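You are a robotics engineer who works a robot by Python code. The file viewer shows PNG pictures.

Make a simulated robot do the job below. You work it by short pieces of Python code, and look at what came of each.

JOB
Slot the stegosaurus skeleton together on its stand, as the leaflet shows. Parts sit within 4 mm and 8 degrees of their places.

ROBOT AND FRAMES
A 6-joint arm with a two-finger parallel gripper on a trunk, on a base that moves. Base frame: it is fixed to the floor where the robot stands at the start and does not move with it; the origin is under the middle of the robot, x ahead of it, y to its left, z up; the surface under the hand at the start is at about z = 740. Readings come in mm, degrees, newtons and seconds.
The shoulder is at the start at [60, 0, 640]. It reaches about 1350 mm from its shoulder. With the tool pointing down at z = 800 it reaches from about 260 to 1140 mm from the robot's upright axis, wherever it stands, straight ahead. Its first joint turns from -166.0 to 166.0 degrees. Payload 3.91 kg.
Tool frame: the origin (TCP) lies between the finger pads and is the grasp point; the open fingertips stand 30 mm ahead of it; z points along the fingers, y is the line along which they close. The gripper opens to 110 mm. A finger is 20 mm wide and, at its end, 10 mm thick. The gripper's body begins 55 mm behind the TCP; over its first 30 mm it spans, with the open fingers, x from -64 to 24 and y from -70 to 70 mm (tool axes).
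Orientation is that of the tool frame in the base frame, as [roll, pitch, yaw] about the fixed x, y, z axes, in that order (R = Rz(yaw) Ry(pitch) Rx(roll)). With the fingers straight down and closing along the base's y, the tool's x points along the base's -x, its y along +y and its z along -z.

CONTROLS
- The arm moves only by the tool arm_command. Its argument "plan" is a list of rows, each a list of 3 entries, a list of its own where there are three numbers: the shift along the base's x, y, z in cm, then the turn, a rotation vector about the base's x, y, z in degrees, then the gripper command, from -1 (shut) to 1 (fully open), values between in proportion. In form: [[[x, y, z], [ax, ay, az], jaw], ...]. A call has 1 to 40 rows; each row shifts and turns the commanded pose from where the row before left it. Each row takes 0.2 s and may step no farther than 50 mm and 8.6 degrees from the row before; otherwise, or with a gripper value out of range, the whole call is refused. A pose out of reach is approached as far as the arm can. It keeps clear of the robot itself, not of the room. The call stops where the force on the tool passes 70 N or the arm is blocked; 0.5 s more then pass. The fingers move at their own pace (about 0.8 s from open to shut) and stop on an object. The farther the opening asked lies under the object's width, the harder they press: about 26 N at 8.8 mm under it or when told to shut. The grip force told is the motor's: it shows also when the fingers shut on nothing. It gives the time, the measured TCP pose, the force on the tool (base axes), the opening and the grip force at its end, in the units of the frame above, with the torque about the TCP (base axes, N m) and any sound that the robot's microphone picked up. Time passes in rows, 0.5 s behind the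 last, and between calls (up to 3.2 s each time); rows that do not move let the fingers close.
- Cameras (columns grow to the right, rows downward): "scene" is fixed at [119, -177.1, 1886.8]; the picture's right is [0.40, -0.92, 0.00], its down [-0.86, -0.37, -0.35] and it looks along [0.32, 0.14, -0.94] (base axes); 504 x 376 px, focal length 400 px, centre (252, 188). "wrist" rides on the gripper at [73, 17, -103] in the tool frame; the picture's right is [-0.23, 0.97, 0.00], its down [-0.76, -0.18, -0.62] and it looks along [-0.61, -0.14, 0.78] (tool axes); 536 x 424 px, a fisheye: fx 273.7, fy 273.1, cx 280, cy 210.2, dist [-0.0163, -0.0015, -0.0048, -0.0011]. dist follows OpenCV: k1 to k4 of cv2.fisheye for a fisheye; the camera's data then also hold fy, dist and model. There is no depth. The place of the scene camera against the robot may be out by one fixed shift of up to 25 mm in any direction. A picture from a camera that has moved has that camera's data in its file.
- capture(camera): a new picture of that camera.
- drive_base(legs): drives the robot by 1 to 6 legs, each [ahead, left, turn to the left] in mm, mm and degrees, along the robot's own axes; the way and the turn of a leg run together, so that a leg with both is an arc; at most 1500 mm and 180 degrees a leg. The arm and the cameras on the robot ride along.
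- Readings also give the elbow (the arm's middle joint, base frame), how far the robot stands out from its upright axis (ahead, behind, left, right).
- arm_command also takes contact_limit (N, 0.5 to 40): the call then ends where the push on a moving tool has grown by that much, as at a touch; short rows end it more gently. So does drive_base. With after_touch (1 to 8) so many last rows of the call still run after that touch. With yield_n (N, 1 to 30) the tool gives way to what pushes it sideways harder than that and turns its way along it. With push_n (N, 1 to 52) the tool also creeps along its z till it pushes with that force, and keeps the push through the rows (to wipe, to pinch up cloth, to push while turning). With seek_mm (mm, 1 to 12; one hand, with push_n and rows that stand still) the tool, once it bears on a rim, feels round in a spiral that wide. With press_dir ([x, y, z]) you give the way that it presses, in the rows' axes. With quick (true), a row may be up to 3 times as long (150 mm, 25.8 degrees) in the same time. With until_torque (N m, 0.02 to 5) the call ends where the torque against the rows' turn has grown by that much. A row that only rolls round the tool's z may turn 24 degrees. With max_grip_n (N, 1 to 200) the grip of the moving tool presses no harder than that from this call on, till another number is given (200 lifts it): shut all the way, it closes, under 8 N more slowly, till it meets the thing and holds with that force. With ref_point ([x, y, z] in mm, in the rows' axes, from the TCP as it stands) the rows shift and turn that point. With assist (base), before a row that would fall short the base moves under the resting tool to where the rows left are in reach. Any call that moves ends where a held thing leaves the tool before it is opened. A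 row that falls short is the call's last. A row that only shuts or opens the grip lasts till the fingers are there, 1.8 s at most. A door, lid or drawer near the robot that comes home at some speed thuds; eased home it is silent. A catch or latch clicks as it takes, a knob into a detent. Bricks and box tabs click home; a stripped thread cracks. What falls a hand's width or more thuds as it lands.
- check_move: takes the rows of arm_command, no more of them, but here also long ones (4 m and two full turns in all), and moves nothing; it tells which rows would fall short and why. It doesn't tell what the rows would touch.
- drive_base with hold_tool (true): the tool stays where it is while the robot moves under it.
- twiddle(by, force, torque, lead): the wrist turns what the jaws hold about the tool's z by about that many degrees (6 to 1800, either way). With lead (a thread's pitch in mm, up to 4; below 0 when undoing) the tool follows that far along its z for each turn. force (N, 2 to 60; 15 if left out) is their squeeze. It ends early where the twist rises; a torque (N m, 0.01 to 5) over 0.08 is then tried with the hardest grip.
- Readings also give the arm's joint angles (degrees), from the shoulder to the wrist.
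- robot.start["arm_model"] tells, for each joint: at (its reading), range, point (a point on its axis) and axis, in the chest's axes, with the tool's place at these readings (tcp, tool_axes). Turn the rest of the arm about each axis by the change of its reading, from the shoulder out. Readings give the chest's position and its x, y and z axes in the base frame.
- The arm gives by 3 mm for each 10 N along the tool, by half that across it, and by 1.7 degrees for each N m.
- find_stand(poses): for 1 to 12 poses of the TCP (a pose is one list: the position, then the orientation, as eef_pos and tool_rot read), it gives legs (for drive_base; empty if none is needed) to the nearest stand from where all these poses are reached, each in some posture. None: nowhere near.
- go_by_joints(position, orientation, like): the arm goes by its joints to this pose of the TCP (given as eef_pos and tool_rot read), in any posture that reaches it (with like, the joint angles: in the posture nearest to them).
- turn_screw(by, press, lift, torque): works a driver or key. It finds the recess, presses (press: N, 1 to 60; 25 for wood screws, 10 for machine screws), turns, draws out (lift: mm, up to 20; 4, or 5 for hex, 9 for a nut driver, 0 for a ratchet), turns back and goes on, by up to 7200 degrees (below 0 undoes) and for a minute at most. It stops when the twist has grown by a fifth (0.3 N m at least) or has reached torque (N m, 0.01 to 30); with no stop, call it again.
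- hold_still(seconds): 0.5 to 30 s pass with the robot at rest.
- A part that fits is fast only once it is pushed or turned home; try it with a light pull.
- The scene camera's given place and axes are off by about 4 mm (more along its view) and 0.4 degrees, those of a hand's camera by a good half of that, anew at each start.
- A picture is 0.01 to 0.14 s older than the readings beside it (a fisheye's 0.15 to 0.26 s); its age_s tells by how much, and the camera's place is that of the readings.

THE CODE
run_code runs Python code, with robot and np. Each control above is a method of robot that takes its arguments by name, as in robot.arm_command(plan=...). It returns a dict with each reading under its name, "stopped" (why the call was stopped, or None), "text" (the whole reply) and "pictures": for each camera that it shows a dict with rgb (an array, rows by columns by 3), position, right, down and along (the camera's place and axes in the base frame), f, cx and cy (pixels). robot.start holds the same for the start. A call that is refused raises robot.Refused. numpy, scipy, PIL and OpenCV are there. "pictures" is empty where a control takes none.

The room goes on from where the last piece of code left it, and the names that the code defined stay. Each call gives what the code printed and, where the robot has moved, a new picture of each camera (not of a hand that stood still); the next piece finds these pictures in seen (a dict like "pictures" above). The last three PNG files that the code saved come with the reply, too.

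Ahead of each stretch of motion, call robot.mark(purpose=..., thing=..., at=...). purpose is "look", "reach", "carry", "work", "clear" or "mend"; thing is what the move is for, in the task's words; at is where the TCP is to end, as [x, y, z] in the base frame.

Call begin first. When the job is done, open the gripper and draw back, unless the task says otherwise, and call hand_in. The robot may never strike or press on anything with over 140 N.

Request:
begin()

```text
The code runs in /workdir/runs/start0.
clock: 0.0
eef_pos: [593.4, -4.4, 1041.3]
tool_rot: [-180.0, 0.0, -180.0]
wrist_force: [0.3, 0.3, 0.6]
moment: [0.02, 0.02, -0.02]
width: 109.9
grip_force: 0.0
joint angles: [0.4, -6.2, 0.0, 99.7, 0.0, 86.4, -0.4]
elbow: [39.9, -0.5, 1235.3]
robot x, y, heading: [3.6, 0.2, -0.1]
stands out: [710.0, 305.0, 305.0, 305.0]
chest position: [60.6, 0.1, 640.0]
chest axes: [[1.0, 0.0, -0.0025], [0.0, 1.0, 0.0], [0.0025, 0.0, 1.0]]
at 0 s; pictures: scene, wrist
```

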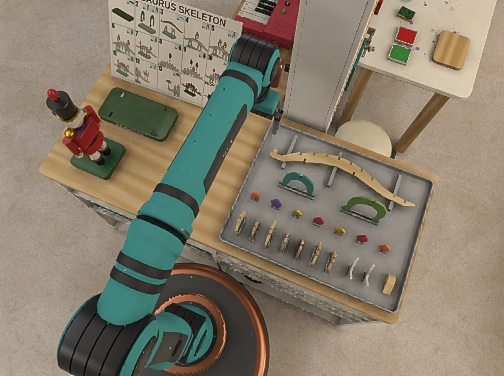

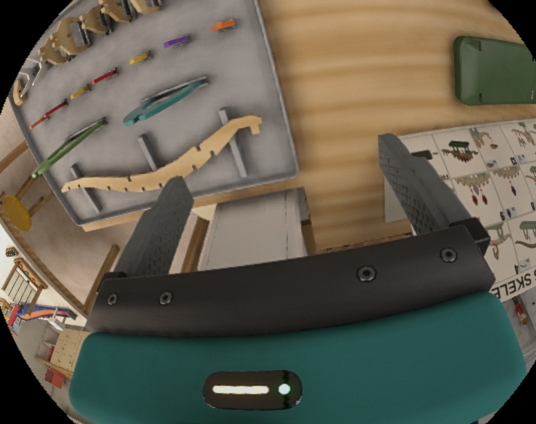

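```python
from PIL import Image
import cv2, json
print(robot.start.keys())
print(robot.start['text'])
print(robot.start['arm_model'])
for k,p in robot.start['pictures'].items():
    print(k,{a:(b if a!='rgb' else b.shape) for a,b in p.items()})
def save(img,name,scale=1,box=None,interp=cv2.INTER_CUBIC):
    if box is not None:
        x0,y0,x1,y1=box; img=img[y0:y1,x0:x1]
    img=cv2.resize(np.ascontiguousarray(img),None,fx=scale,fy=scale,interpolation=interp)
    Image.fromarray(img).save(name)
S0=robot.start['pictures']['scene'];W0=robot.start['pictures']['wrist']
save(S0['rgb'],'a.png',6,(90,0,260,150))
save(S0['rgb'],'b.png',5,(210,110,450,330))
save(W0['rgb'],'c.png',2.5)
```

```text
dict_keys(['stopped', 'text', 'clock', 'eef_pos', 'tool_rot', 'wrist_force', 'moment', 'width', 'grip_force', 'joint angles', 'elbow', 'robot x, y, heading', 'stands out', 'chest position', 'chest axes', 'pictures', 'arm_model'])
clock: 0.0
eef_pos: [593.4, -4.4, 1041.3]
tool_rot: [-180.0, 0.0, -180.0]
wrist_force: [0.3, 0.3, 0.6]
moment: [0.02, 0.02, -0.02]
width: 109.9
grip_force: 0.0
joint angles: [0.4, -6.2, 0.0, 99.7, 0.0, 86.4, -0.4]
elbow: [39.9, -0.5, 1235.3]
robot x, y, heading: [3.6, 0.2, -0.1]
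stands out: [710.0, 305.0, 305.0, 305.0]
chest position: [60.6, 0.1, 640.0]
chest axes: [[1.0, 0.0, -0.0025], [0.0, 1.0, 0.0], [0.0025, 0.0, 1.0]]
{'at': [0.43, -6.23, 0.0, 99.66, 0.02, 86.44, -0.42], 'range': [[-164.0, 164.0], [-84.0, 118.0], [0.0, 0.0], [2.0, 147.0], [-164.0, 164.0], [-115.0, 115.0], [-172.0, 172.0]], 'point': [[-1.2, 0.0, -149.3], [-1.6, 0.0, 0.7], [-21.3, 0.2, 177.4], [-21.4, 0.2, 594.9], [156.0, -1.2, 631.1], [527.5, -4.0, 609.7], [527.8, -3.9, 539.7]], 'axis': [[0.0025, 0.0, -1.0], [0.0075, 1.0, 0.0], [0.0, 0.0, 0.0], [0.0075, 1.0, 0.0], [0.9983, -0.0075, -0.0573], [0.0075, 1.0, 0.0003], [0.0047, 0.0003, -1.0]], 'slides': [False, False, False, False, False, False, False], 'tcp': [528.5, -3.9, 404.7], 'tool_axes': [[-1.0, 0.0002, -0.0047], [0.0002, 1.0, 0.0003], [0.0047, 0.0003, -1.0]]}
scene {'position': array([ 119. , -177.1, 1886.8]), 'right': array([ 0.3983, -0.9172,  0.    ]), 'down': array([-0.8599, -0.3734, -0.3481]), 'along': array([ 0.3193,  0.1387, -0.9374]), 'f': 400.2, 'cx': 252.0, 'cy': 188.0, 'age_s': 0.109, 'rgb': (376, 504, 3)}
wrist {'position': array([ 522.4,   13.9, 1144.6]), 'right': array([ 2.272e-01,  9.739e-01, -3.000e-04]), 'down': array([ 0.762 , -0.1775,  0.6227]), 'along': array([ 0.6064, -0.1417, -0.7824]), 'f': 273.7, 'cx': 280.0, 'cy': 210.2, 'fy': 273.1, 'dist': array([-0.0163, -0.0015, -0.0048, -0.0011]), 'model': 'fisheye', 'age_s': 0.229, 'rgb': (424, 536, 3)}
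at 0 s; pictures: a.png, b.png, c.png
```

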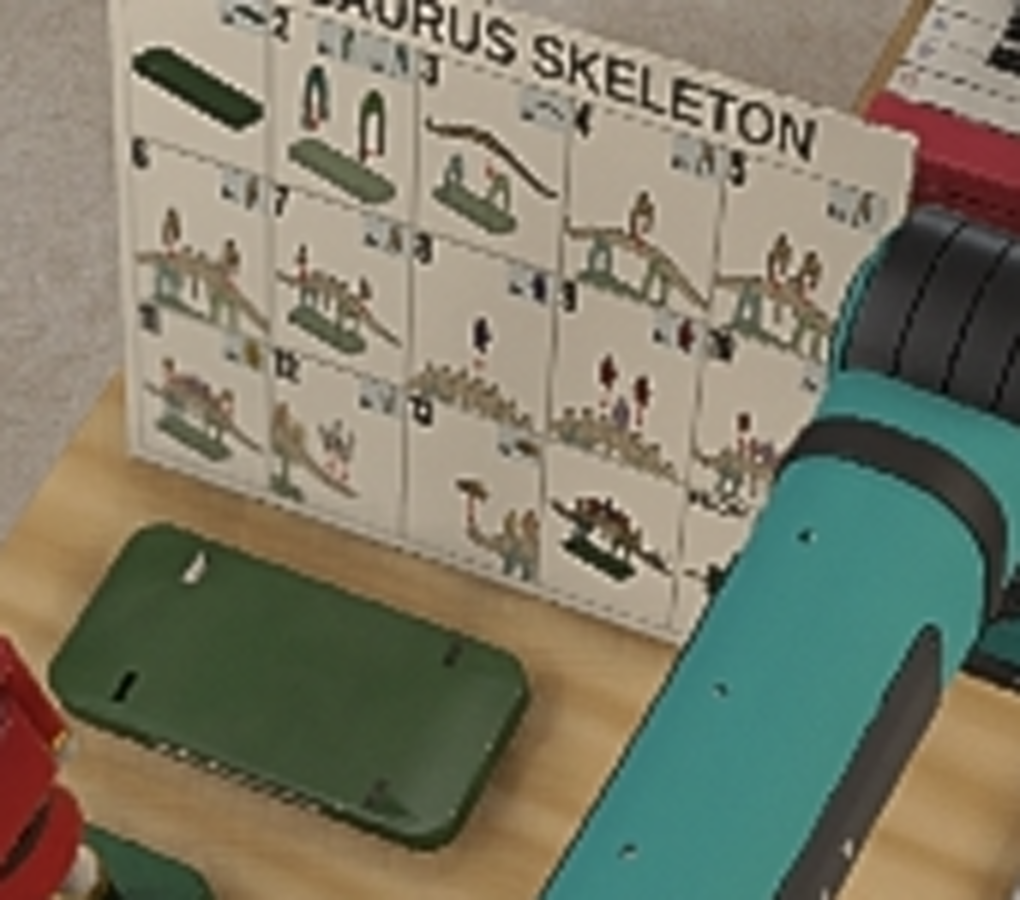

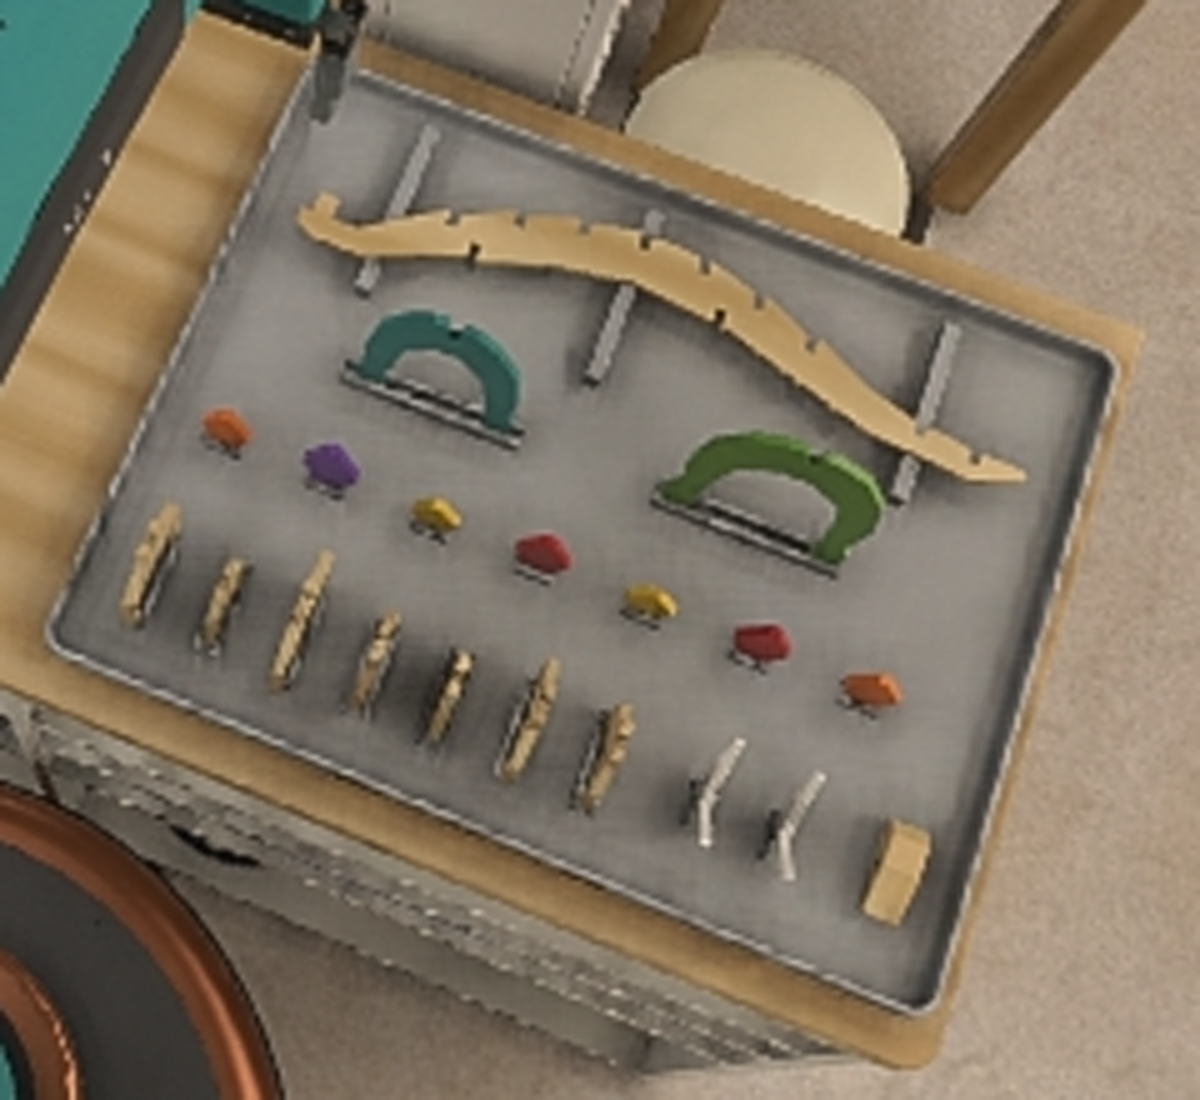

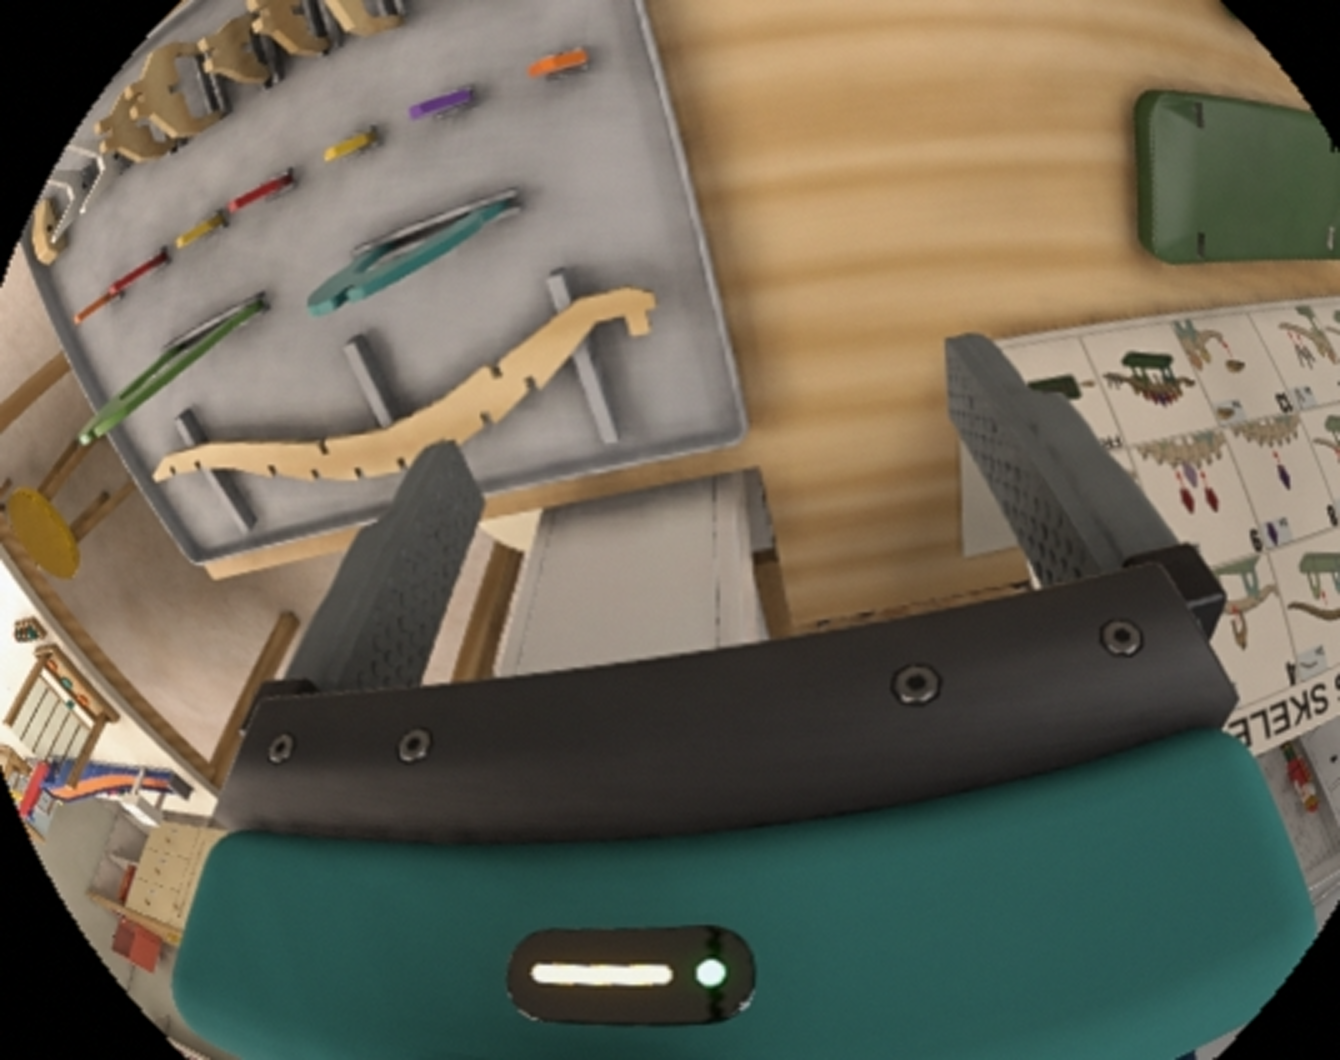

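```python
from scipy.spatial.transform import Rotation as Rot
import time
def ray(p,uv):
    uv=np.atleast_2d(np.array(uv,float))
    x=(uv[:,0]-p['cx'])/p['f']; y=(uv[:,1]-p['cy'])/p.get('fy',p['f'])
    if p.get('model')=='fisheye':
        td=np.hypot(x,y); th=td.copy(); k=p['dist']
        for _ in range(20):
            th=td/(1+k[0]*th**2+k[1]*th**4+k[2]*th**6+k[3]*th**8)
        s=np.sin(th)/np.maximum(td,1e-9)
        d=np.stack([x*s,y*s,np.cos(th)],1)
    else:
        d=np.stack([x,y,np.ones_like(x)],1); d/=np.linalg.norm(d,axis=1)[:,None]
    M=np.stack([p['right'],p['down'],p['along']])
    return d@M
def proj(p,P):
    P=np.array(P,float); sh=P.shape[:-1]; P=P.reshape(-1,3)
    M=np.stack([p['right'],p['down'],p['along']])
    c=(P-p['position'])@M.T
    if p.get('model')=='fisheye':
        r=np.hypot(c[:,0],c[:,1]); th=np.arctan2(r,c[:,2]); k=p['dist']
        td=th*(1+k[0]*th**2+k[1]*th**4+k[2]*th**6+k[3]*th**8)
        s=td/np.maximum(r,1e-9); x=c[:,0]*s; y=c[:,1]*s
    else:
        x=c[:,0]/c[:,2]; y=c[:,1]/c[:,2]
    return np.stack([x*p['f']+p['cx'],y*p.get('fy',p['f'])+p['cy']],1).reshape(sh+(2,))
def onplane(p,uv,val,ax=2):
    d=ray(p,uv); t=(val-p['position'][ax])/d[:,ax]
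    return p['position']+d*t[:,None]
def tri(obs):
    A=np.zeros((3,3));b=np.zeros(3)
    for p,uv in obs:
        d=ray(p,uv)[0]; M=np.eye(3)-np.outer(d,d); A+=M; b+=M@p['position']
    P=np.linalg.solve(A,b)
    return P,[np.round(proj(p,P)-np.array(uv),1) for p,uv in obs]
def grab(cam,n=8):
    ims=[];
    for i in range(n):
        p=robot.capture(camera=cam)['pictures'][cam]; ims.append(p['rgb'].astype(np.float32))
    p=dict(p); p['f32']=np.mean(ims,0); p['rgb']=np.clip(p['f32']+.5,0,255).astype(np.uint8); p['sd']=np.std(ims,0).mean()
    return p
def ortho(p,O,U,V,w,h,s=3,interp=cv2.INTER_CUBIC):
    # picture of the plane O+u*U+v*V ; u in 0..w mm (cols), v in 0..h mm (rows), s px per mm
    u,v=np.meshgrid(np.arange(int(w*s))/s,np.arange(int(h*s))/s)
    P=np.array(O,float)+u[...,None]*np.array(U,float)+v[...,None]*np.array(V,float)
    q=proj(p,P).astype(np.float32)
    return cv2.remap(p['rgb'],q[...,0],q[...,1],interp)
np.set_printoptions(precision=1,suppress=True,linewidth=160)
t=time.time()
S0=grab('scene');W0=grab('wrist');print(time.time()-t,S0['sd'],W0['sd'])
r=robot.capture(camera='scene');print(r['text'])
def topview(p,z,x0,x1,y0,y1,s=2,grid=50):
    im=ortho(p,[x1,y1,z],[0,-1,0],[-1,0,0],y1-y0,x1-x0,s).copy()
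    if grid:
        ov=im.copy()
        for x in range(int(np.ceil(x0/grid)*grid),int(x1)+1,grid):
            cv2.line(ov,(0,int((x1-x)*s)),(im.shape[1],int((x1-x)*s)),(0,255,255),1); cv2.putText(im,str(x),(2,int((x1-x)*s)-2),0,.45,(0,0,255),1);cv2.putText(ov,str(x),(2,int((x1-x)*s)-2),0,.45,(0,0,255),1)
        for y in range(int(np.ceil(y0/grid)*grid),int(y1)+1,grid):
            cv2.line(ov,(int((y1-y)*s),0),(int((y1-y)*s),im.shape[0]),(0,255,255),1); cv2.putText(im,str(y),(int((y1-y)*s)+2,12),0,.45,(0,0,255),1);cv2.putText(ov,str(y),(int((y1-y)*s)+2,12),0,.45,(0,0,255),1)
        im=cv2.addWeighted(im,.7,ov,.3,0)
    return im
Image.fromarray(topview(S0,745,250,850,-650,650,1.2)).save('a.png')
Image.fromarray(topview(W0,745,250,850,-650,650,1.2)).save('b.png')
```

```text
11.0172278881073 0.69078183 4.6289086
taken
at 0 s; pictures: a.png, b.png
```

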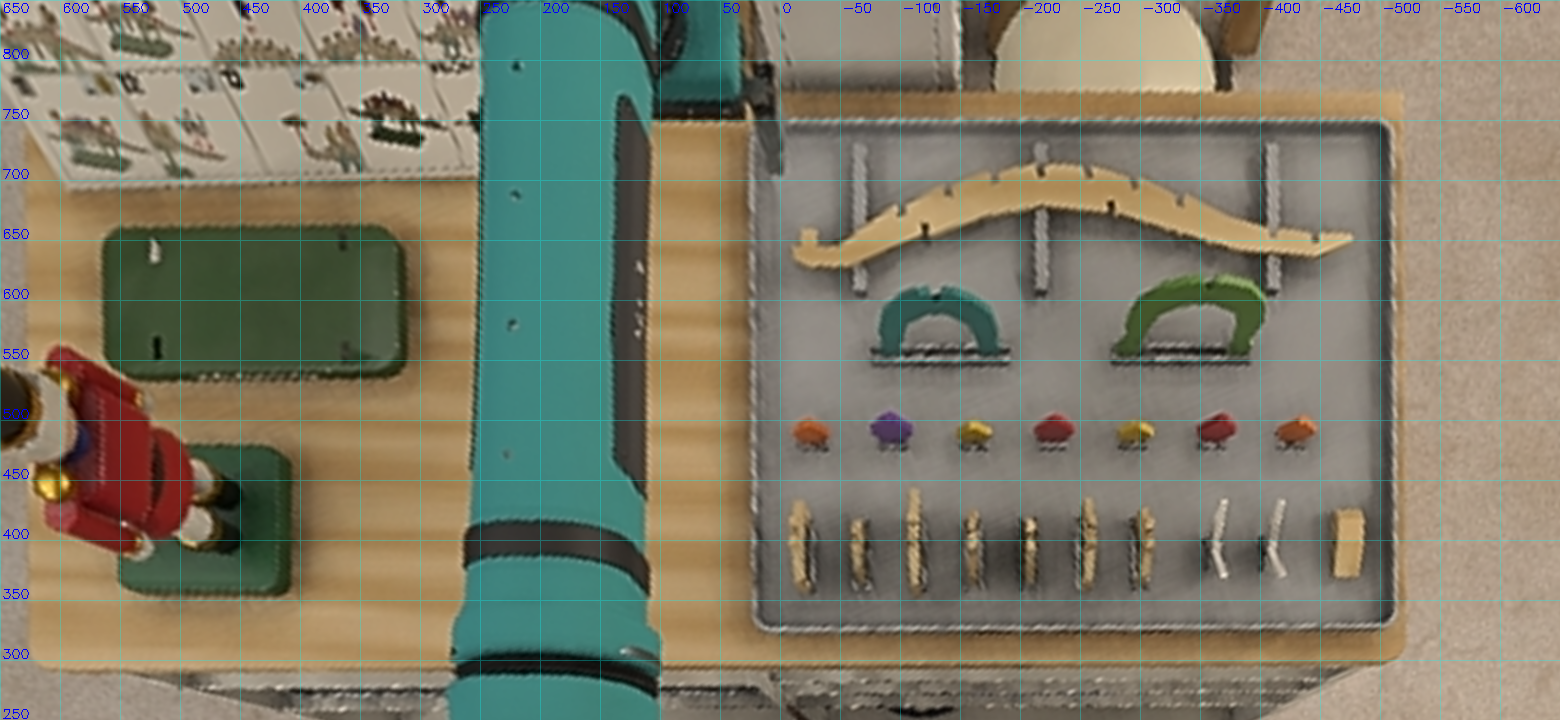

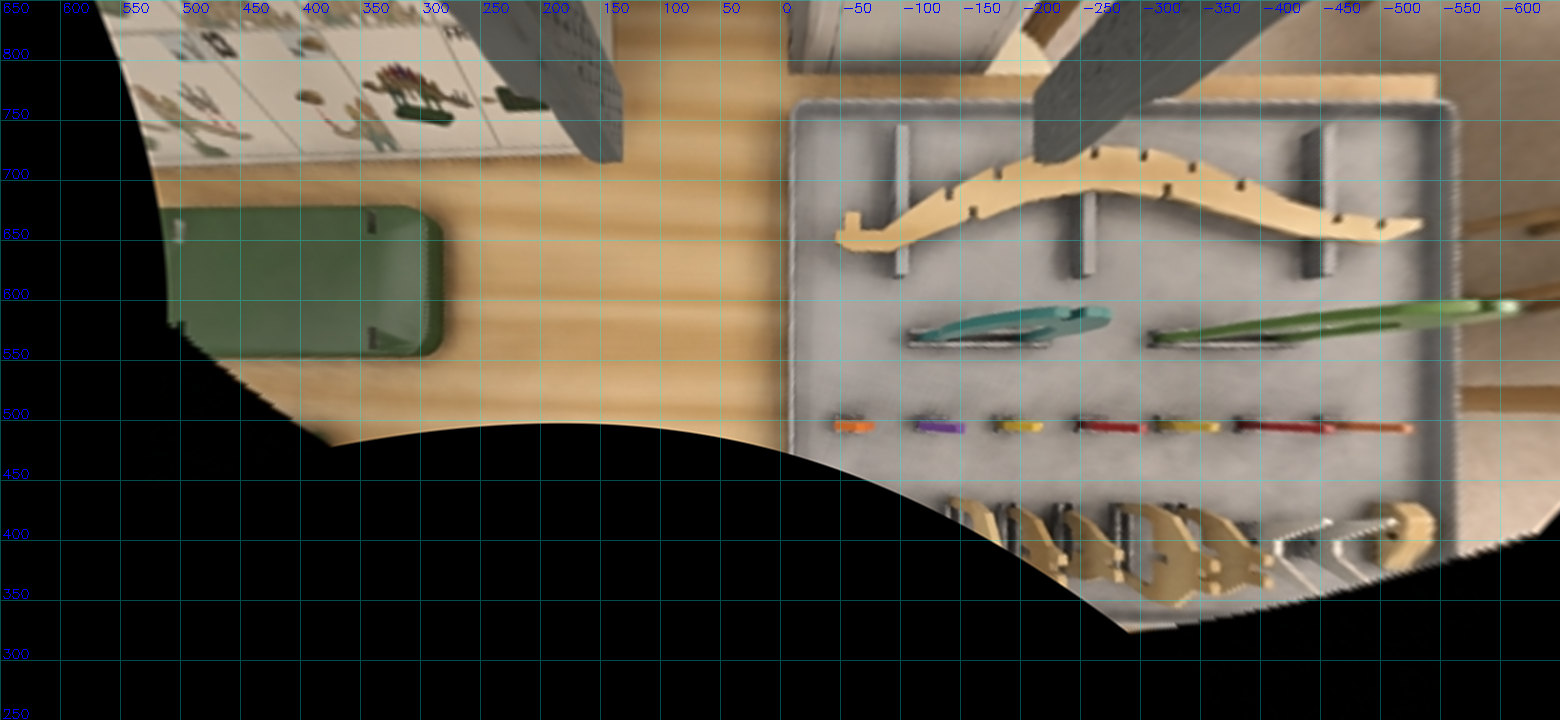

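```python
from scipy.optimize import least_squares
def w(u,v): return ((u+.5)/2.5-.5,(v+.5)/2.5-.5)
def sa(u,v): return ((u+.5)/6-.5+90,(v+.5)/6-.5)
def sb(u,v): return ((u+.5)/5-.5+210,(v+.5)/5-.5+110)
pairs={'4':(w(1292,671),sa(583,118)),'9':(w(1255,540),sa(569,295)),'12':(w(1285,405),sa(287,367)),
'slotFR':(w(1200,245),sa(452,655)),'slotNR':(w(1198,115),sa(375,797)),'slotFL':(w(1330,237),sa(195,568)),
'tail':(w(155,477),sb(1026,476)),'peg':(w(640,335),sb(328,196)),'n1':(w(495,372),sb(474,252)),'n2':(w(324,445),sb(720,317)),
'tealslot':(w(350,298),sb(455,329)),'trayFL':(w(745,438),sb(322,62)),'trayFR':(w(200,560),sb(1113,355)),'tableFR':(w(213,579),sb(1143,327)),
'orange':(w(555,64),sb(226,428)),'purple':(w(438,104),sb(331,465)),'rise1':(w(611,441),sb(431,127))}
def res(d):
    s=dict(S0);s['position']=S0['position']+d
    out=[]
    for k,(a,b) in pairs.items():
        P,e=tri([(W0,a),(s,b)]);out+=list(proj(W0,P)-a)+list(proj(s,P)-b)
        if k=='tableFR': out.append((P[2]-740)*.5)
        if k=='trayFL': out.append((P[2]-755)*.1)
    return out
f=least_squares(res,[10,-20,0],loss='soft_l1');print(f.x)
SOFF=f.x
def fixS(p):
    s=dict(p);s['position']=np.array([119.,-177.1,1886.8])+SOFF;return s
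S=fixS(S0)
for k,(a,b) in pairs.items(): print(k,*tri([(W0,a),(S,b)]))
print(onplane(S,[sa(130,458),sa(680,640)],740))
save(S0['rgb'],'a.png',7,(30,70,150,190))
save(S0['rgb'],'b.png',2.5)
```

```text
[  8.2 -32.5  16.3]
4 [859.1 318.5 965.8] [array([ 0.2, -0.2]), array([ 0.2, -0.1])]
9 [814.5 317.2 886.7] [array([ 0.4, -0.5]), array([ 0.3, -0.2])]
12 [869.  577.9 649.6] [array([ 0.8, -5.2]), array([ 2.3, -3.1])]
slotFR [664.5 339.4 746.1] [array([ 0.1, -0.3]), array([ 0.1, -0.1])]
slotNR [567.7 334.4 750.3] [array([-0. , -0.3]), array([ 0.1, -0.2])]
slotFL [656.3 498.  746.9] [array([ 0.1, -0.1]), array([ 0.1, -0.1])]
tail [ 658.7 -508.7  762.4] [array([0. , 0.8]), array([-0.4,  0.5])]
peg [663.7 -56.2 769.7] [array([-0.3, -0.6]), array([ 0.1, -0.4])]
n1 [ 666.7 -153.5  763. ] [array([-0.2, -0.3]), array([-0. , -0.2])]
n2 [ 685.2 -308.3  760.1] [array([-0. ,  0.9]), array([-0.3,  0.4])]
tealslot [ 570.9 -165.6  862.4] [array([-0.2, -0.2]), array([-0. , -0.1])]
trayFL [761.7 -12.1 747.9] [array([-0.5, -0.1]), array([-0.2, -0.2])]
trayFR [ 761.5 -540.2  750.5] [array([0.2, 1. ]), array([-0.4,  0.7])]
tableFR [ 793.3 -555.6  740.2] [array([0.2, 0.9]), array([-0.4,  0.6])]
orange [496.9 -58.4 766.5] [array([-0.1, -0.3]), array([ 0.1, -0.1])]
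purple [ 497.1 -125.1  773.9] [array([-0.5,  0.5]), array([-0.3,  0. ])]
rise1 [736.5 -97.  762.2] [array([-0.1,  0.6]), array([-0.2,  0.2])]
[[708.9 574.  740. ]
 [726.2 230.  740. ]]
at 0 s; pictures: a.png, b.png
```

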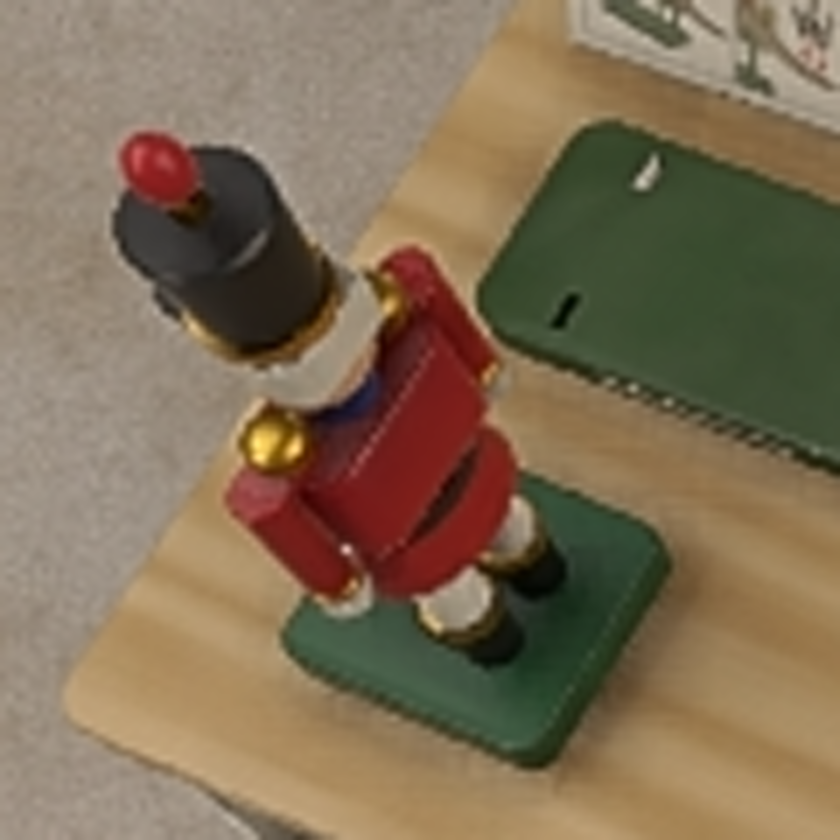

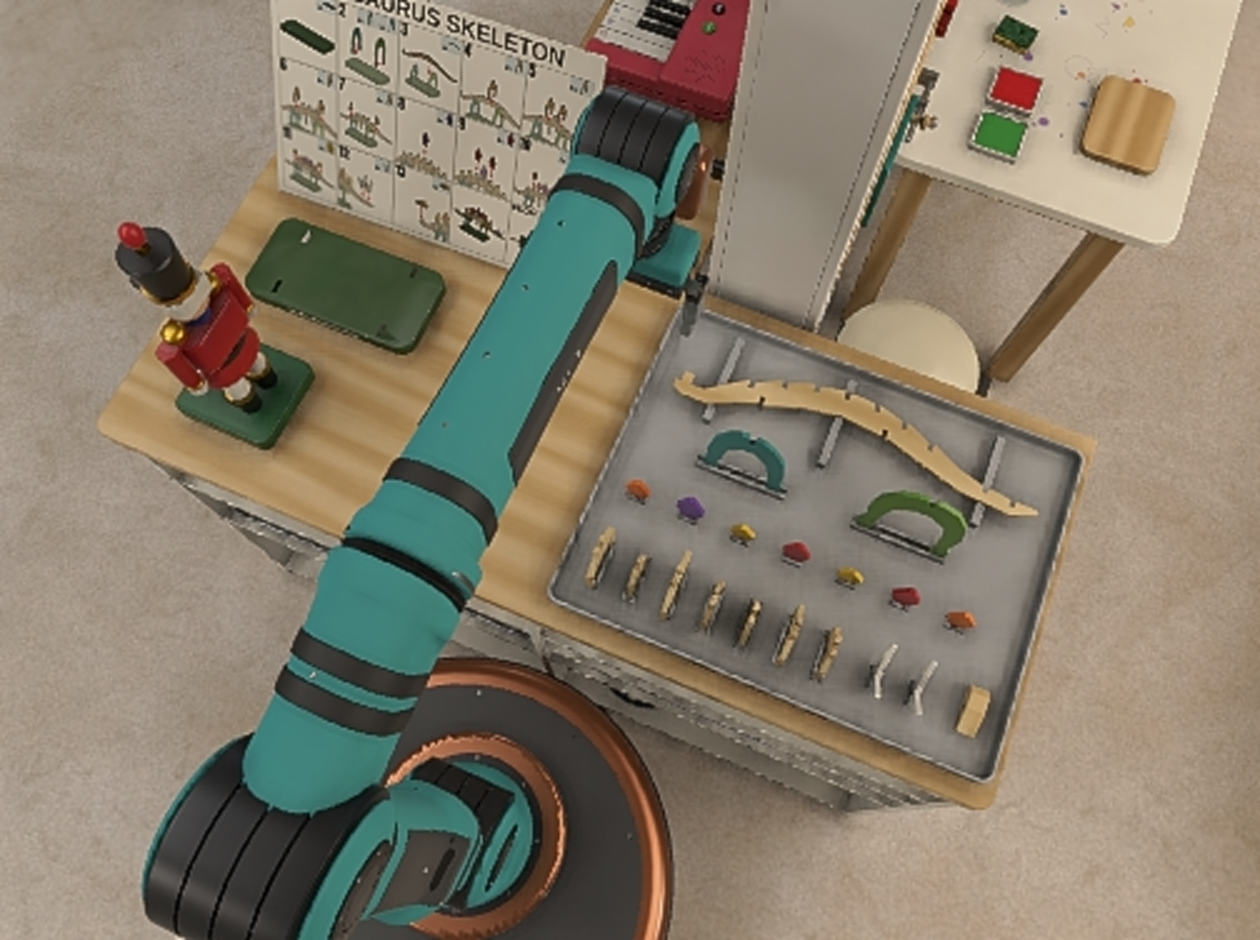

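```python
pairs['12']=(w(1285,405),sa(421,410))
f=least_squares(res,[10,-20,0],loss='soft_l1');print(f.x);SOFF=f.x;S=fixS(S0)
for k in ['4','9','12']: print(k,*tri([(W0,pairs[k][0]),(S,pairs[k][1])]))
def sc(u,v): return ((u+.5)/7-.5+30,(v+.5)/7-.5+70)
print('nut base corners',onplane(S,[sc(283,640),sc(535,760),sc(668,555)],758))
for z in [1000,1050,1100,1150]: print(z,onplane(S,[sc(160,165),sc(190,210)],z))
for z in [930,960,990]: print(z,onplane(S,[sc(245,495),sc(405,262)],z))
for z in [820,850,880]: print(z,onplane(S,[sc(350,595),sc(495,378)],z))
print('pillar',onplane(S,[(707/2.5,290/2.5),(815/2.5,330/2.5)],740))
LB0=onplane(S,[sa(130,458)],740)[0];LB1=onplane(S,[sa(680,640)],740)[0]
LU=(LB1-LB0)/np.linalg.norm(LB1-LB0)
P4=tri([(W0,pairs['4'][0]),(S,pairs['4'][1])])[0]
LV=(P4-LB0)-LU*((P4-LB0)@LU);LV/=np.linalg.norm(LV);print(LB0,LU*100,LV*100)
O=LB0-10*LU+330*LV
Image.fromarray(ortho(S,O,LU,-LV,480,340,3)).save('a.png')
Image.fromarray(ortho(W0,O,LU,-LV,480,340,3)).save('b.png')
```

```text
[  8.2 -32.5  16.2]
4 [858.9 318.3 965.8] [array([ 0.2, -0.2]), array([ 0.2, -0.1])]
9 [814.3 317.  886.8] [array([ 0.4, -0.5]), array([ 0.3, -0.2])]
12 [766.7 397.2 809. ] [array([ 0.2, -0.9]), array([ 0.3, -0.5])]
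nut base corners [[373.  518.3 758. ]
 [367.8 385.2 758. ]
 [478.3 381.4 758. ]]
1000 [[ 469.9  513.5 1000. ]
 [ 457.7  492.2 1000. ]]
1050 [[ 450.9  473.4 1050. ]
 [ 439.4  453.3 1050. ]]
1100 [[ 432.   433.4 1100. ]
 [ 421.1  414.5 1100. ]]
1150 [[ 413.   393.4 1150. ]
 [ 402.8  375.6 1150. ]]
930 [[382.7 455.9 930. ]
 [497.  454.2 930. ]]
960 [[374.8 435.4 960. ]
 [485.6 433.7 960. ]]
990 [[366.9 414.8 990. ]
 [474.2 413.2 990. ]]
820 [[388.9 464.1 820. ]
 [504.1 461.9 820. ]]
850 [[381.7 445.4 850. ]
 [493.6 443.3 850. ]]
880 [[374.4 426.8 880. ]
 [483.2 424.7 880. ]]
pillar [[ 798.1  -29.8  740. ]
 [ 798.9 -181.7  740. ]]
[708.8 573.9 740. ] [  5.  -99.9   0. ] [51.8  2.6 85.5]
at 0 s; pictures: a.png, b.png
```

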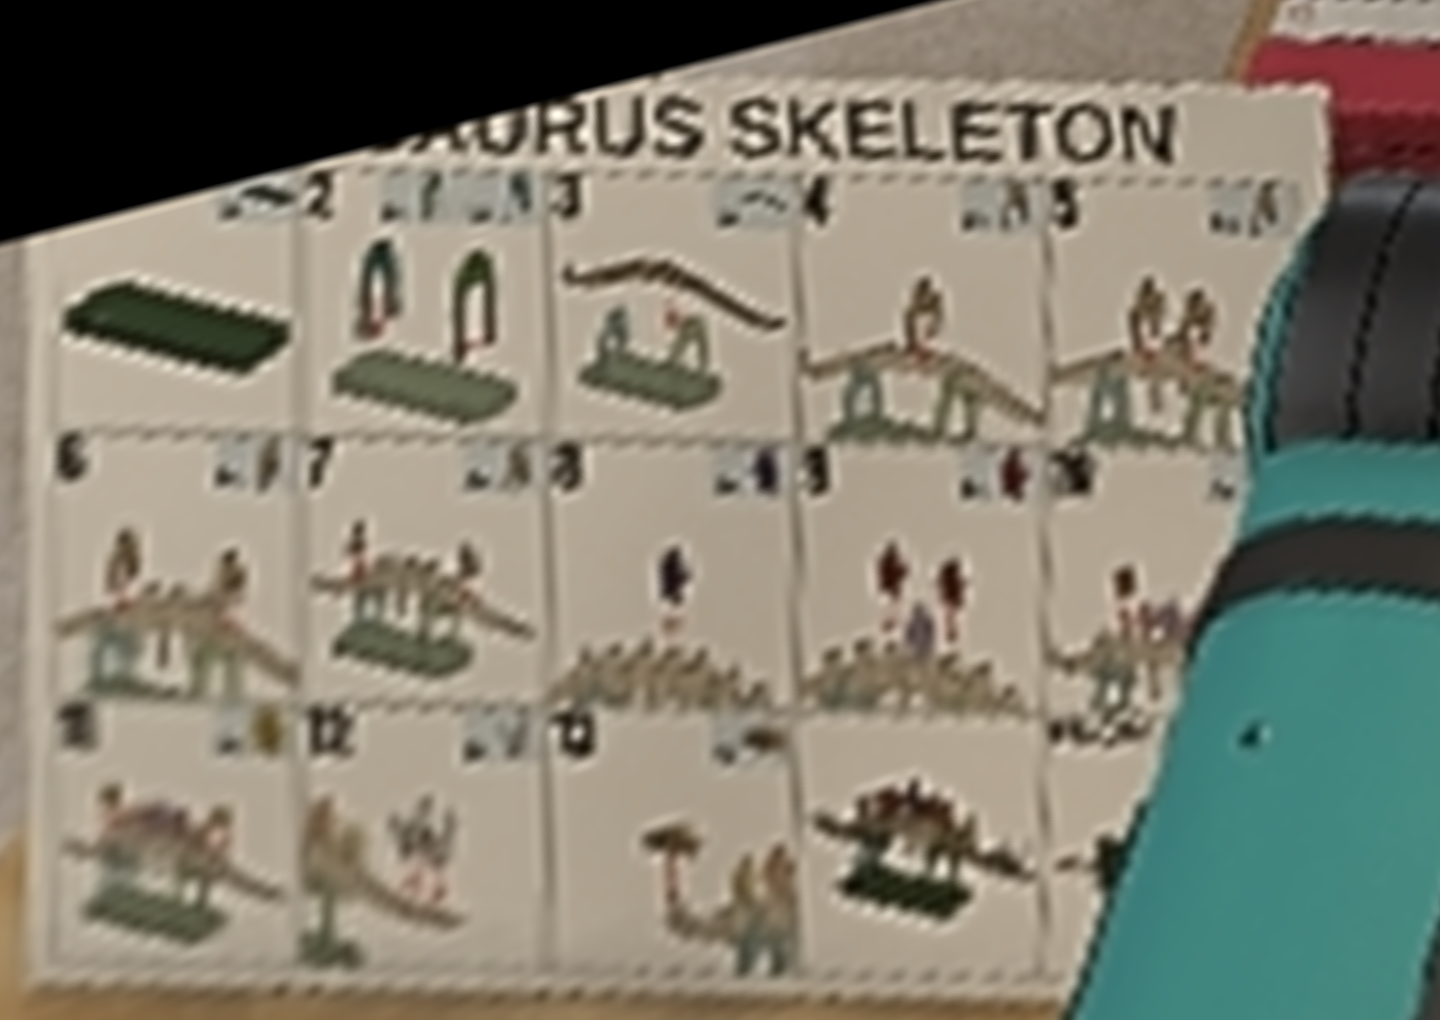

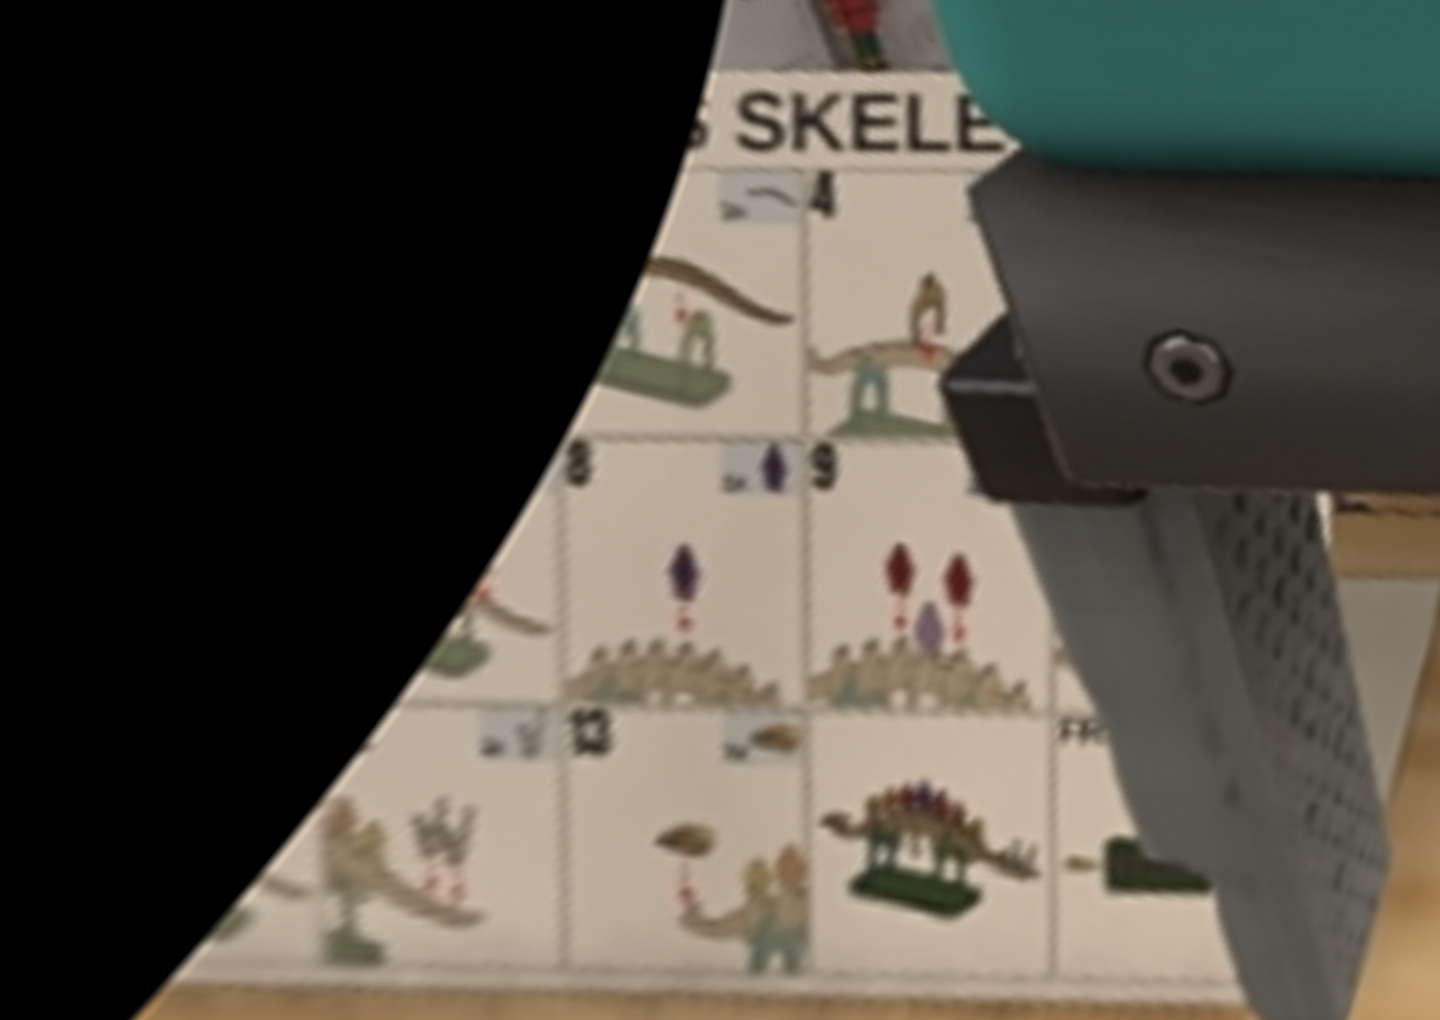

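```python
def planeview(p,ax,val,a0,a1,z0,z1,s=4,grid=10,lab=2):
    # ax=0: plane x=val, columns run along -y from a1 to a0 ; ax=1: plane y=val, columns along +x from a0 to a1
    if ax==0: im=ortho(p,[val,a1,z1],[0,-1,0],[0,0,-1],a1-a0,z1-z0,s); col=lambda a:(a1-a)*s
    else: im=ortho(p,[a0,val,z1],[1,0,0],[0,0,-1],a1-a0,z1-z0,s); col=lambda a:(a-a0)*s
    im=im.copy()
    if grid:
        ov=im.copy()
        for z in range(int(np.ceil(z0/grid)*grid),int(z1)+1,grid):
            cv2.line(ov,(0,int(round((z1-z)*s))),(im.shape[1],int(round((z1-z)*s))),(0,255,255),1)
        for a in range(int(np.ceil(a0/grid)*grid),int(a1)+1,grid):
            cv2.line(ov,(int(round(col(a))),0),(int(round(col(a))),im.shape[0]),(0,255,255),1)
        im=cv2.addWeighted(im,.78,ov,.22,0)
        for z in range(int(np.ceil(z0/grid)*grid),int(z1)+1,grid):
            if (z//grid)%lab==0: cv2.putText(im,str(z),(2,int((z1-z)*s)-2),0,.42,(0,0,255),1)
        for a in range(int(np.ceil(a0/grid)*grid),int(a1)+1,grid):
            if (a//grid)%lab==0: cv2.putText(im,str(a),(int(col(a))+2,12),0,.42,(0,0,255),1)
    return im
def out(im,name): Image.fromarray(np.ascontiguousarray(im)).save(name)
out(planeview(S,0,569,-440,-90,730,910,4),'a.png')
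out(planeview(S,0,495,-480,-30,730,810,3.3),'b.png')
save(W0['rgb'],'c.png',7,(0,0,200,130))
print(W0['position'],robot.start['pictures']['wrist']['position'])
```

```text
[ 522.4   13.9 1144.6] [ 522.4   13.9 1144.6]
at 0 s; pictures: a.png, b.png, c.png
```

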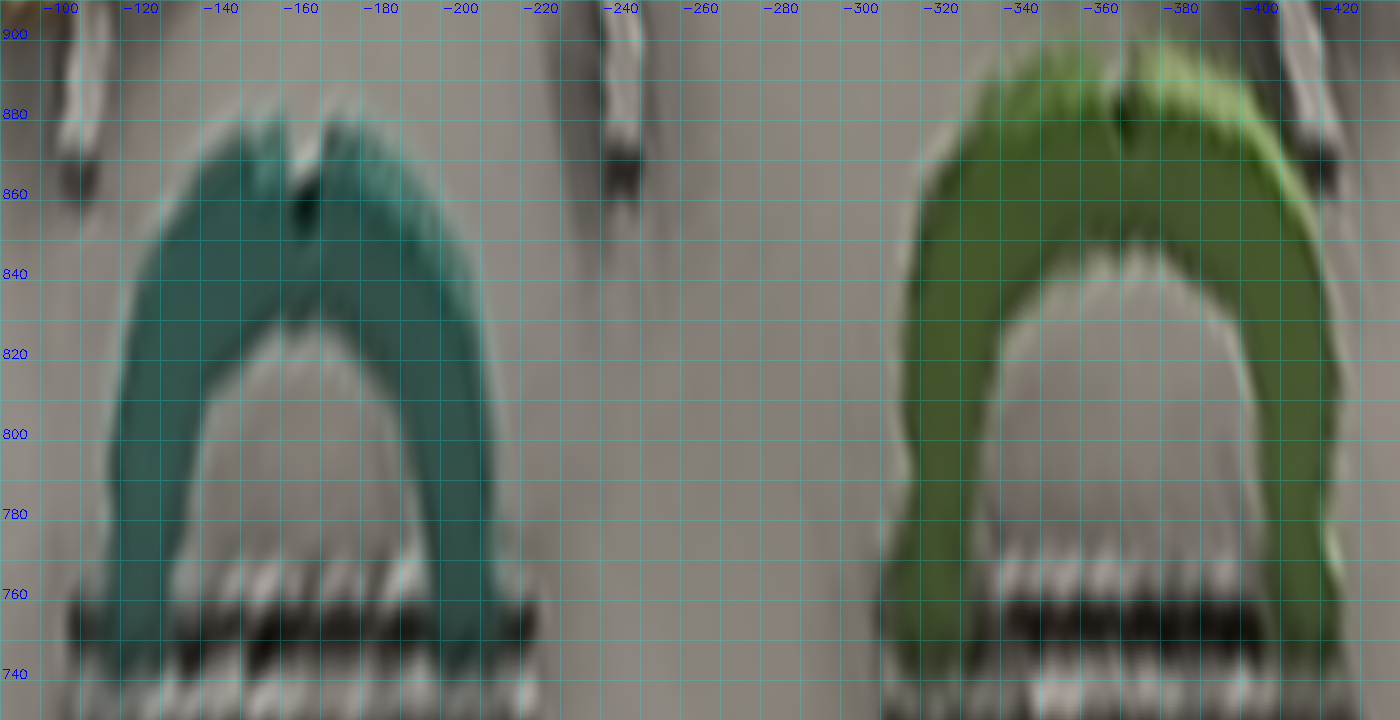

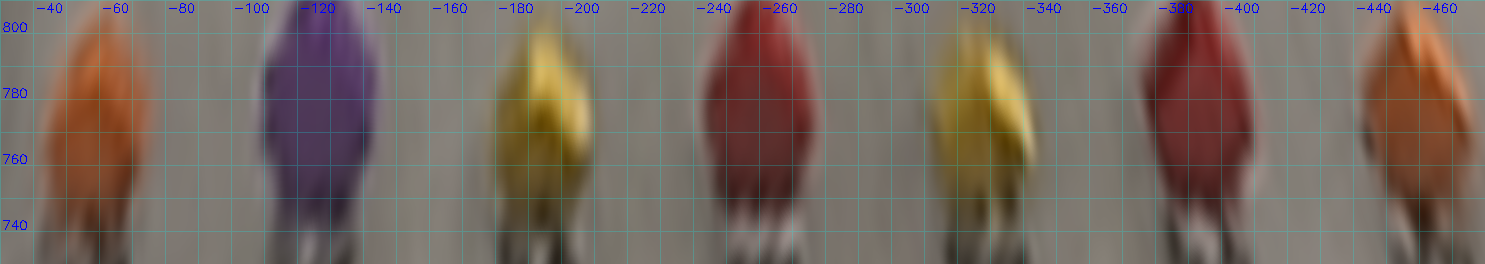

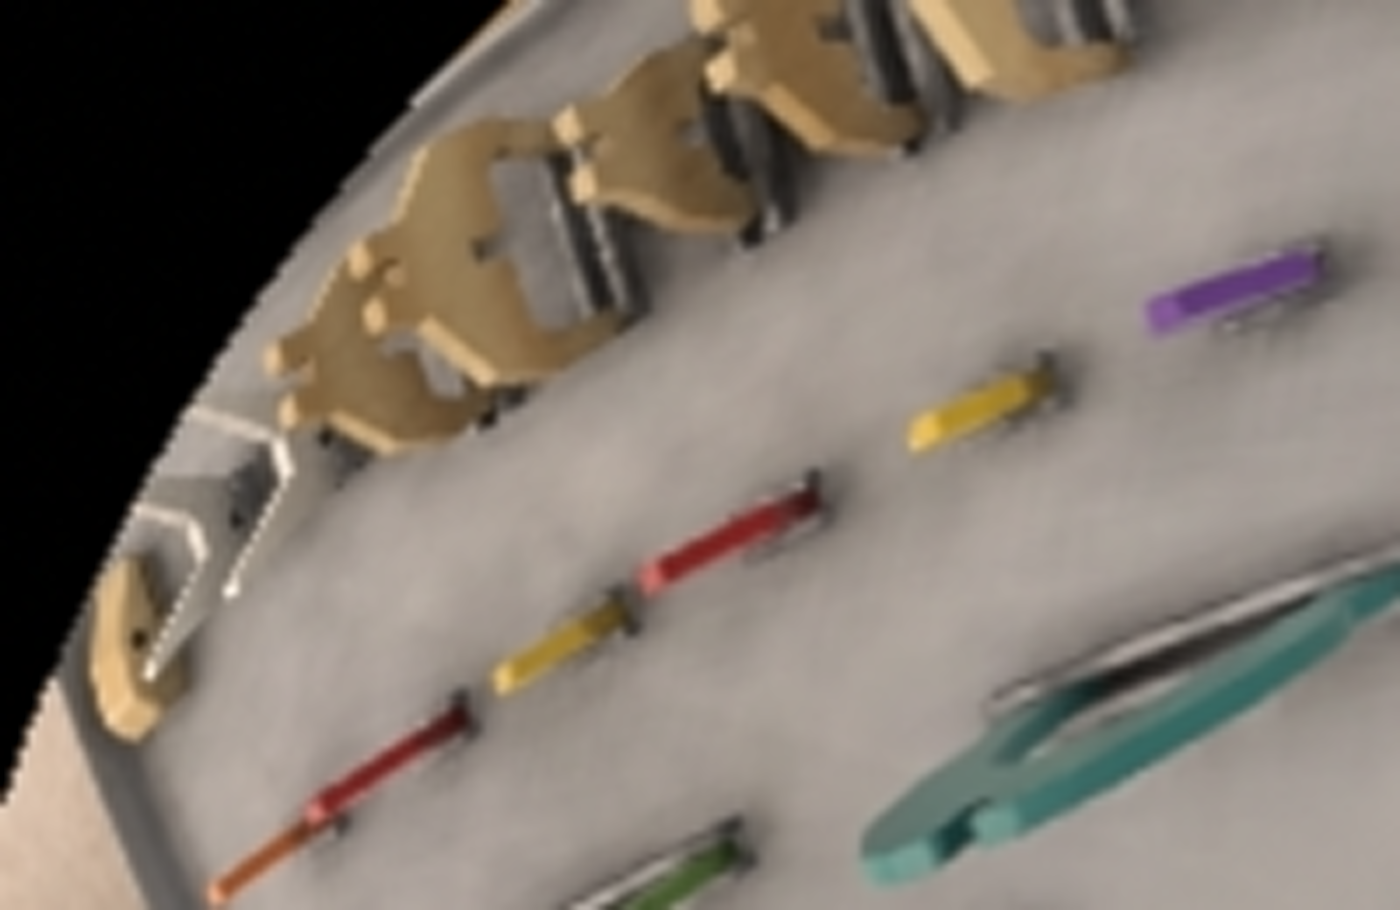

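```python
R0=np.diag([-1.,1,-1])
def Rz(a): return Rot.from_euler('z',a,degrees=True).as_matrix()
def Ry(a): return Rot.from_euler('y',a,degrees=True).as_matrix()
def Rx(a): return Rot.from_euler('x',a,degrees=True).as_matrix()
def down(psi): return Rz(psi)@R0
def Rof(r): return Rot.from_euler('xyz',r['tool_rot'],degrees=True).as_matrix()
def jaw(wd): return float(np.clip(wd/55-1,-1,1))
CMD={'p':np.array(robot.start['eef_pos'],float),'R':Rof(robot.start),'w':110.}
LOG=[];LAST=robot.start
def rows_for(wps,v=42.,om=7.8,rnd=40.,ease=True,start=None):
    """wps: list of (pos, R or None, width or None). Rounded corners, eased ends."""
    st=start or CMD
    P=[st['p'].copy()];Rs=[st['R']];Ws=[st['w']]
    for p,R,wd in wps:
        P.append(np.array(p,float));Rs.append(Rs[-1] if R is None else R);Ws.append(Ws[-1] if wd is None else wd)
    n=len(P)-1
    rv=[Rot.from_matrix(Rs[i+1]@Rs[i].T).as_rotvec() for i in range(n)]
    L=[max(np.linalg.norm(P[i+1]-P[i])/v,np.degrees(np.linalg.norm(rv[i]))/om,1e-3) for i in range(n)]
    T=np.r_[0,np.cumsum(L)]
    bl=[0]+[min(rnd/v,L[i]/2,L[i+1]/2) for i in range(n-1)]+[0]
    def ramp(t,b):
        if b<=0: return max(t,0)
        return 0 if t<-b else (t if t>b else (t+b)**2/(4*b))
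    def at(t):
        p=P[0].copy();R=Rs[0];wd=Ws[0]
        for i in range(n):
            u=(ramp(t-T[i],bl[i])-ramp(t-T[i+1],bl[i+1]))/L[i]
            p=p+u*(P[i+1]-P[i]);R=Rot.from_rotvec(u*rv[i]).as_matrix()@R;wd+=u*(Ws[i+1]-Ws[i])
        return p,R,wd
    tot=T[-1]
    if ease:
        N=max(1,int(np.ceil(tot)))
        while True:
            k=np.arange(N);sp=np.minimum(1,np.minimum((k+1)/2.6,(N-k)/3.2))
            if sp.sum()>=tot: break
            N+=1
    else:
        N=max(1,int(np.ceil(tot-1e-6)));sp=np.ones(N)
    ts=np.cumsum(sp)/sp.sum()*tot
    rows=[];pp,RR=P[0],Rs[0];poses=[]
    for t in ts:
        p,R,wd=at(t)
        rows.append([list(map(float,(p-pp)/10)),list(map(float,Rot.from_matrix(R@RR.T).as_rotvec(degrees=True))),jaw(wd)]);pp,RR=p,R;poses.append((p,R,wd))
    return rows,poses
def show(r):
    R=Rof(r);e=Rot.from_matrix(R@CMD['R'].T).as_rotvec(degrees=True)
    print('t',r['clock'],'pos',r['eef_pos'],'err',np.array(r['eef_pos'])-CMD['p'],'rerr',np.round(e,2).tolist(),'F',r['wrist_force'],'M',r['moment'],'w',r['width'],'g',r['grip_force'],'stop',r['stopped'])
    ex=[l for l in r['text'].split('\n') if not any(l.startswith(k) for k in ['clock','eef_pos','tool_rot','wrist_force','moment','width','grip_force','joint angles','elbow','robot x','stands out','chest'])]
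    if ex: print('   ',ex)
def send(rows,**kw):
    global LAST
    for i in range(0,len(rows),40):
        part=rows[i:i+40]
        r=robot.arm_command(plan=part,**kw);LAST=r
        if r['stopped'] is None and not any(k in kw for k in ['push_n','yield_n']):
            for s,a,j in part:
                CMD['p']=CMD['p']+np.array(s)*10;CMD['R']=Rot.from_rotvec(a,degrees=True).as_matrix()@CMD['R']
        else:
            CMD['p']=np.array(r['eef_pos'],float)
        CMD['w']=(part[-1][2]+1)*55
        LOG.append((dict(p=CMD['p'].copy(),R=CMD['R'].copy(),w=CMD['w']),r));show(r)
        if r['stopped'] is not None: break
    return r
def go(wps,v=42.,om=7.8,rnd=40.,ease=True,**kw):
    rows,_=rows_for(wps,v,om,rnd,ease);return send(rows,**kw)
PIC={}
def snap(name,n=6):
    p=grab('wrist',n);p['tcp']=np.array(LAST['eef_pos'],float);p['Rt']=Rof(LAST);p['cmd']=dict(p=CMD['p'].copy(),R=CMD['R'].copy());p['width']=LAST['width'];PIC[name]=p
    return p
robot.mark(purpose='reach',thing='teal front legs',at=[571,-165,940])
r=go([([571,-165,940],down(-90),44)])
print(r['text'])
p=snap('teal0');save(p['rgb'],'a.png',2.5)
print(p['Rt'].T@(p['position']-p['tcp']), Rof(robot.start).T@(W0['position']-np.array(robot.start['eef_pos'])))
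```

```text
t 4.5 pos [569.3, -164.0, 939.8] err [-1.7  1.  -0.2] rerr [0.1, 0.2, -0.1] F [0.1, 0.0, -0.2] M [0.01, -0.03, -0.02] w 43.9 g 0.0 stop None
    ["joints allow a turn about the tool's z of: [100.0, -240.0]"]
clock: 4.5
eef_pos: [569.3, -164.0, 939.8]
tool_rot: [-179.8, -0.1, 89.9]
wrist_force: [0.1, 0.0, -0.2]
moment: [0.01, -0.03, -0.02]
width: 43.9
grip_force: 0.0
joint angles: [18.0, -5.3, 0.0, 109.3, 0.1, 76.1, 72.1]
elbow: [53.0, 3.0, 1235.8]
joints allow a turn about the tool's z of: [100.0, -240.0]
robot x, y, heading: [3.6, 0.2, -0.1]
stands out: [629.0, 305.0, 305.0, 305.0]
chest position: [60.6, -0.2, 640.0]
chest axes: [[1.0, 0.0, -0.0025], [0.0, 1.0, 0.0005], [0.0025, -0.0005, 1.0]]
[  72.7   18.2 -103.7] [  71.    18.3 -103.3]
at 4 s; pictures: scene, wrist, a.png
```

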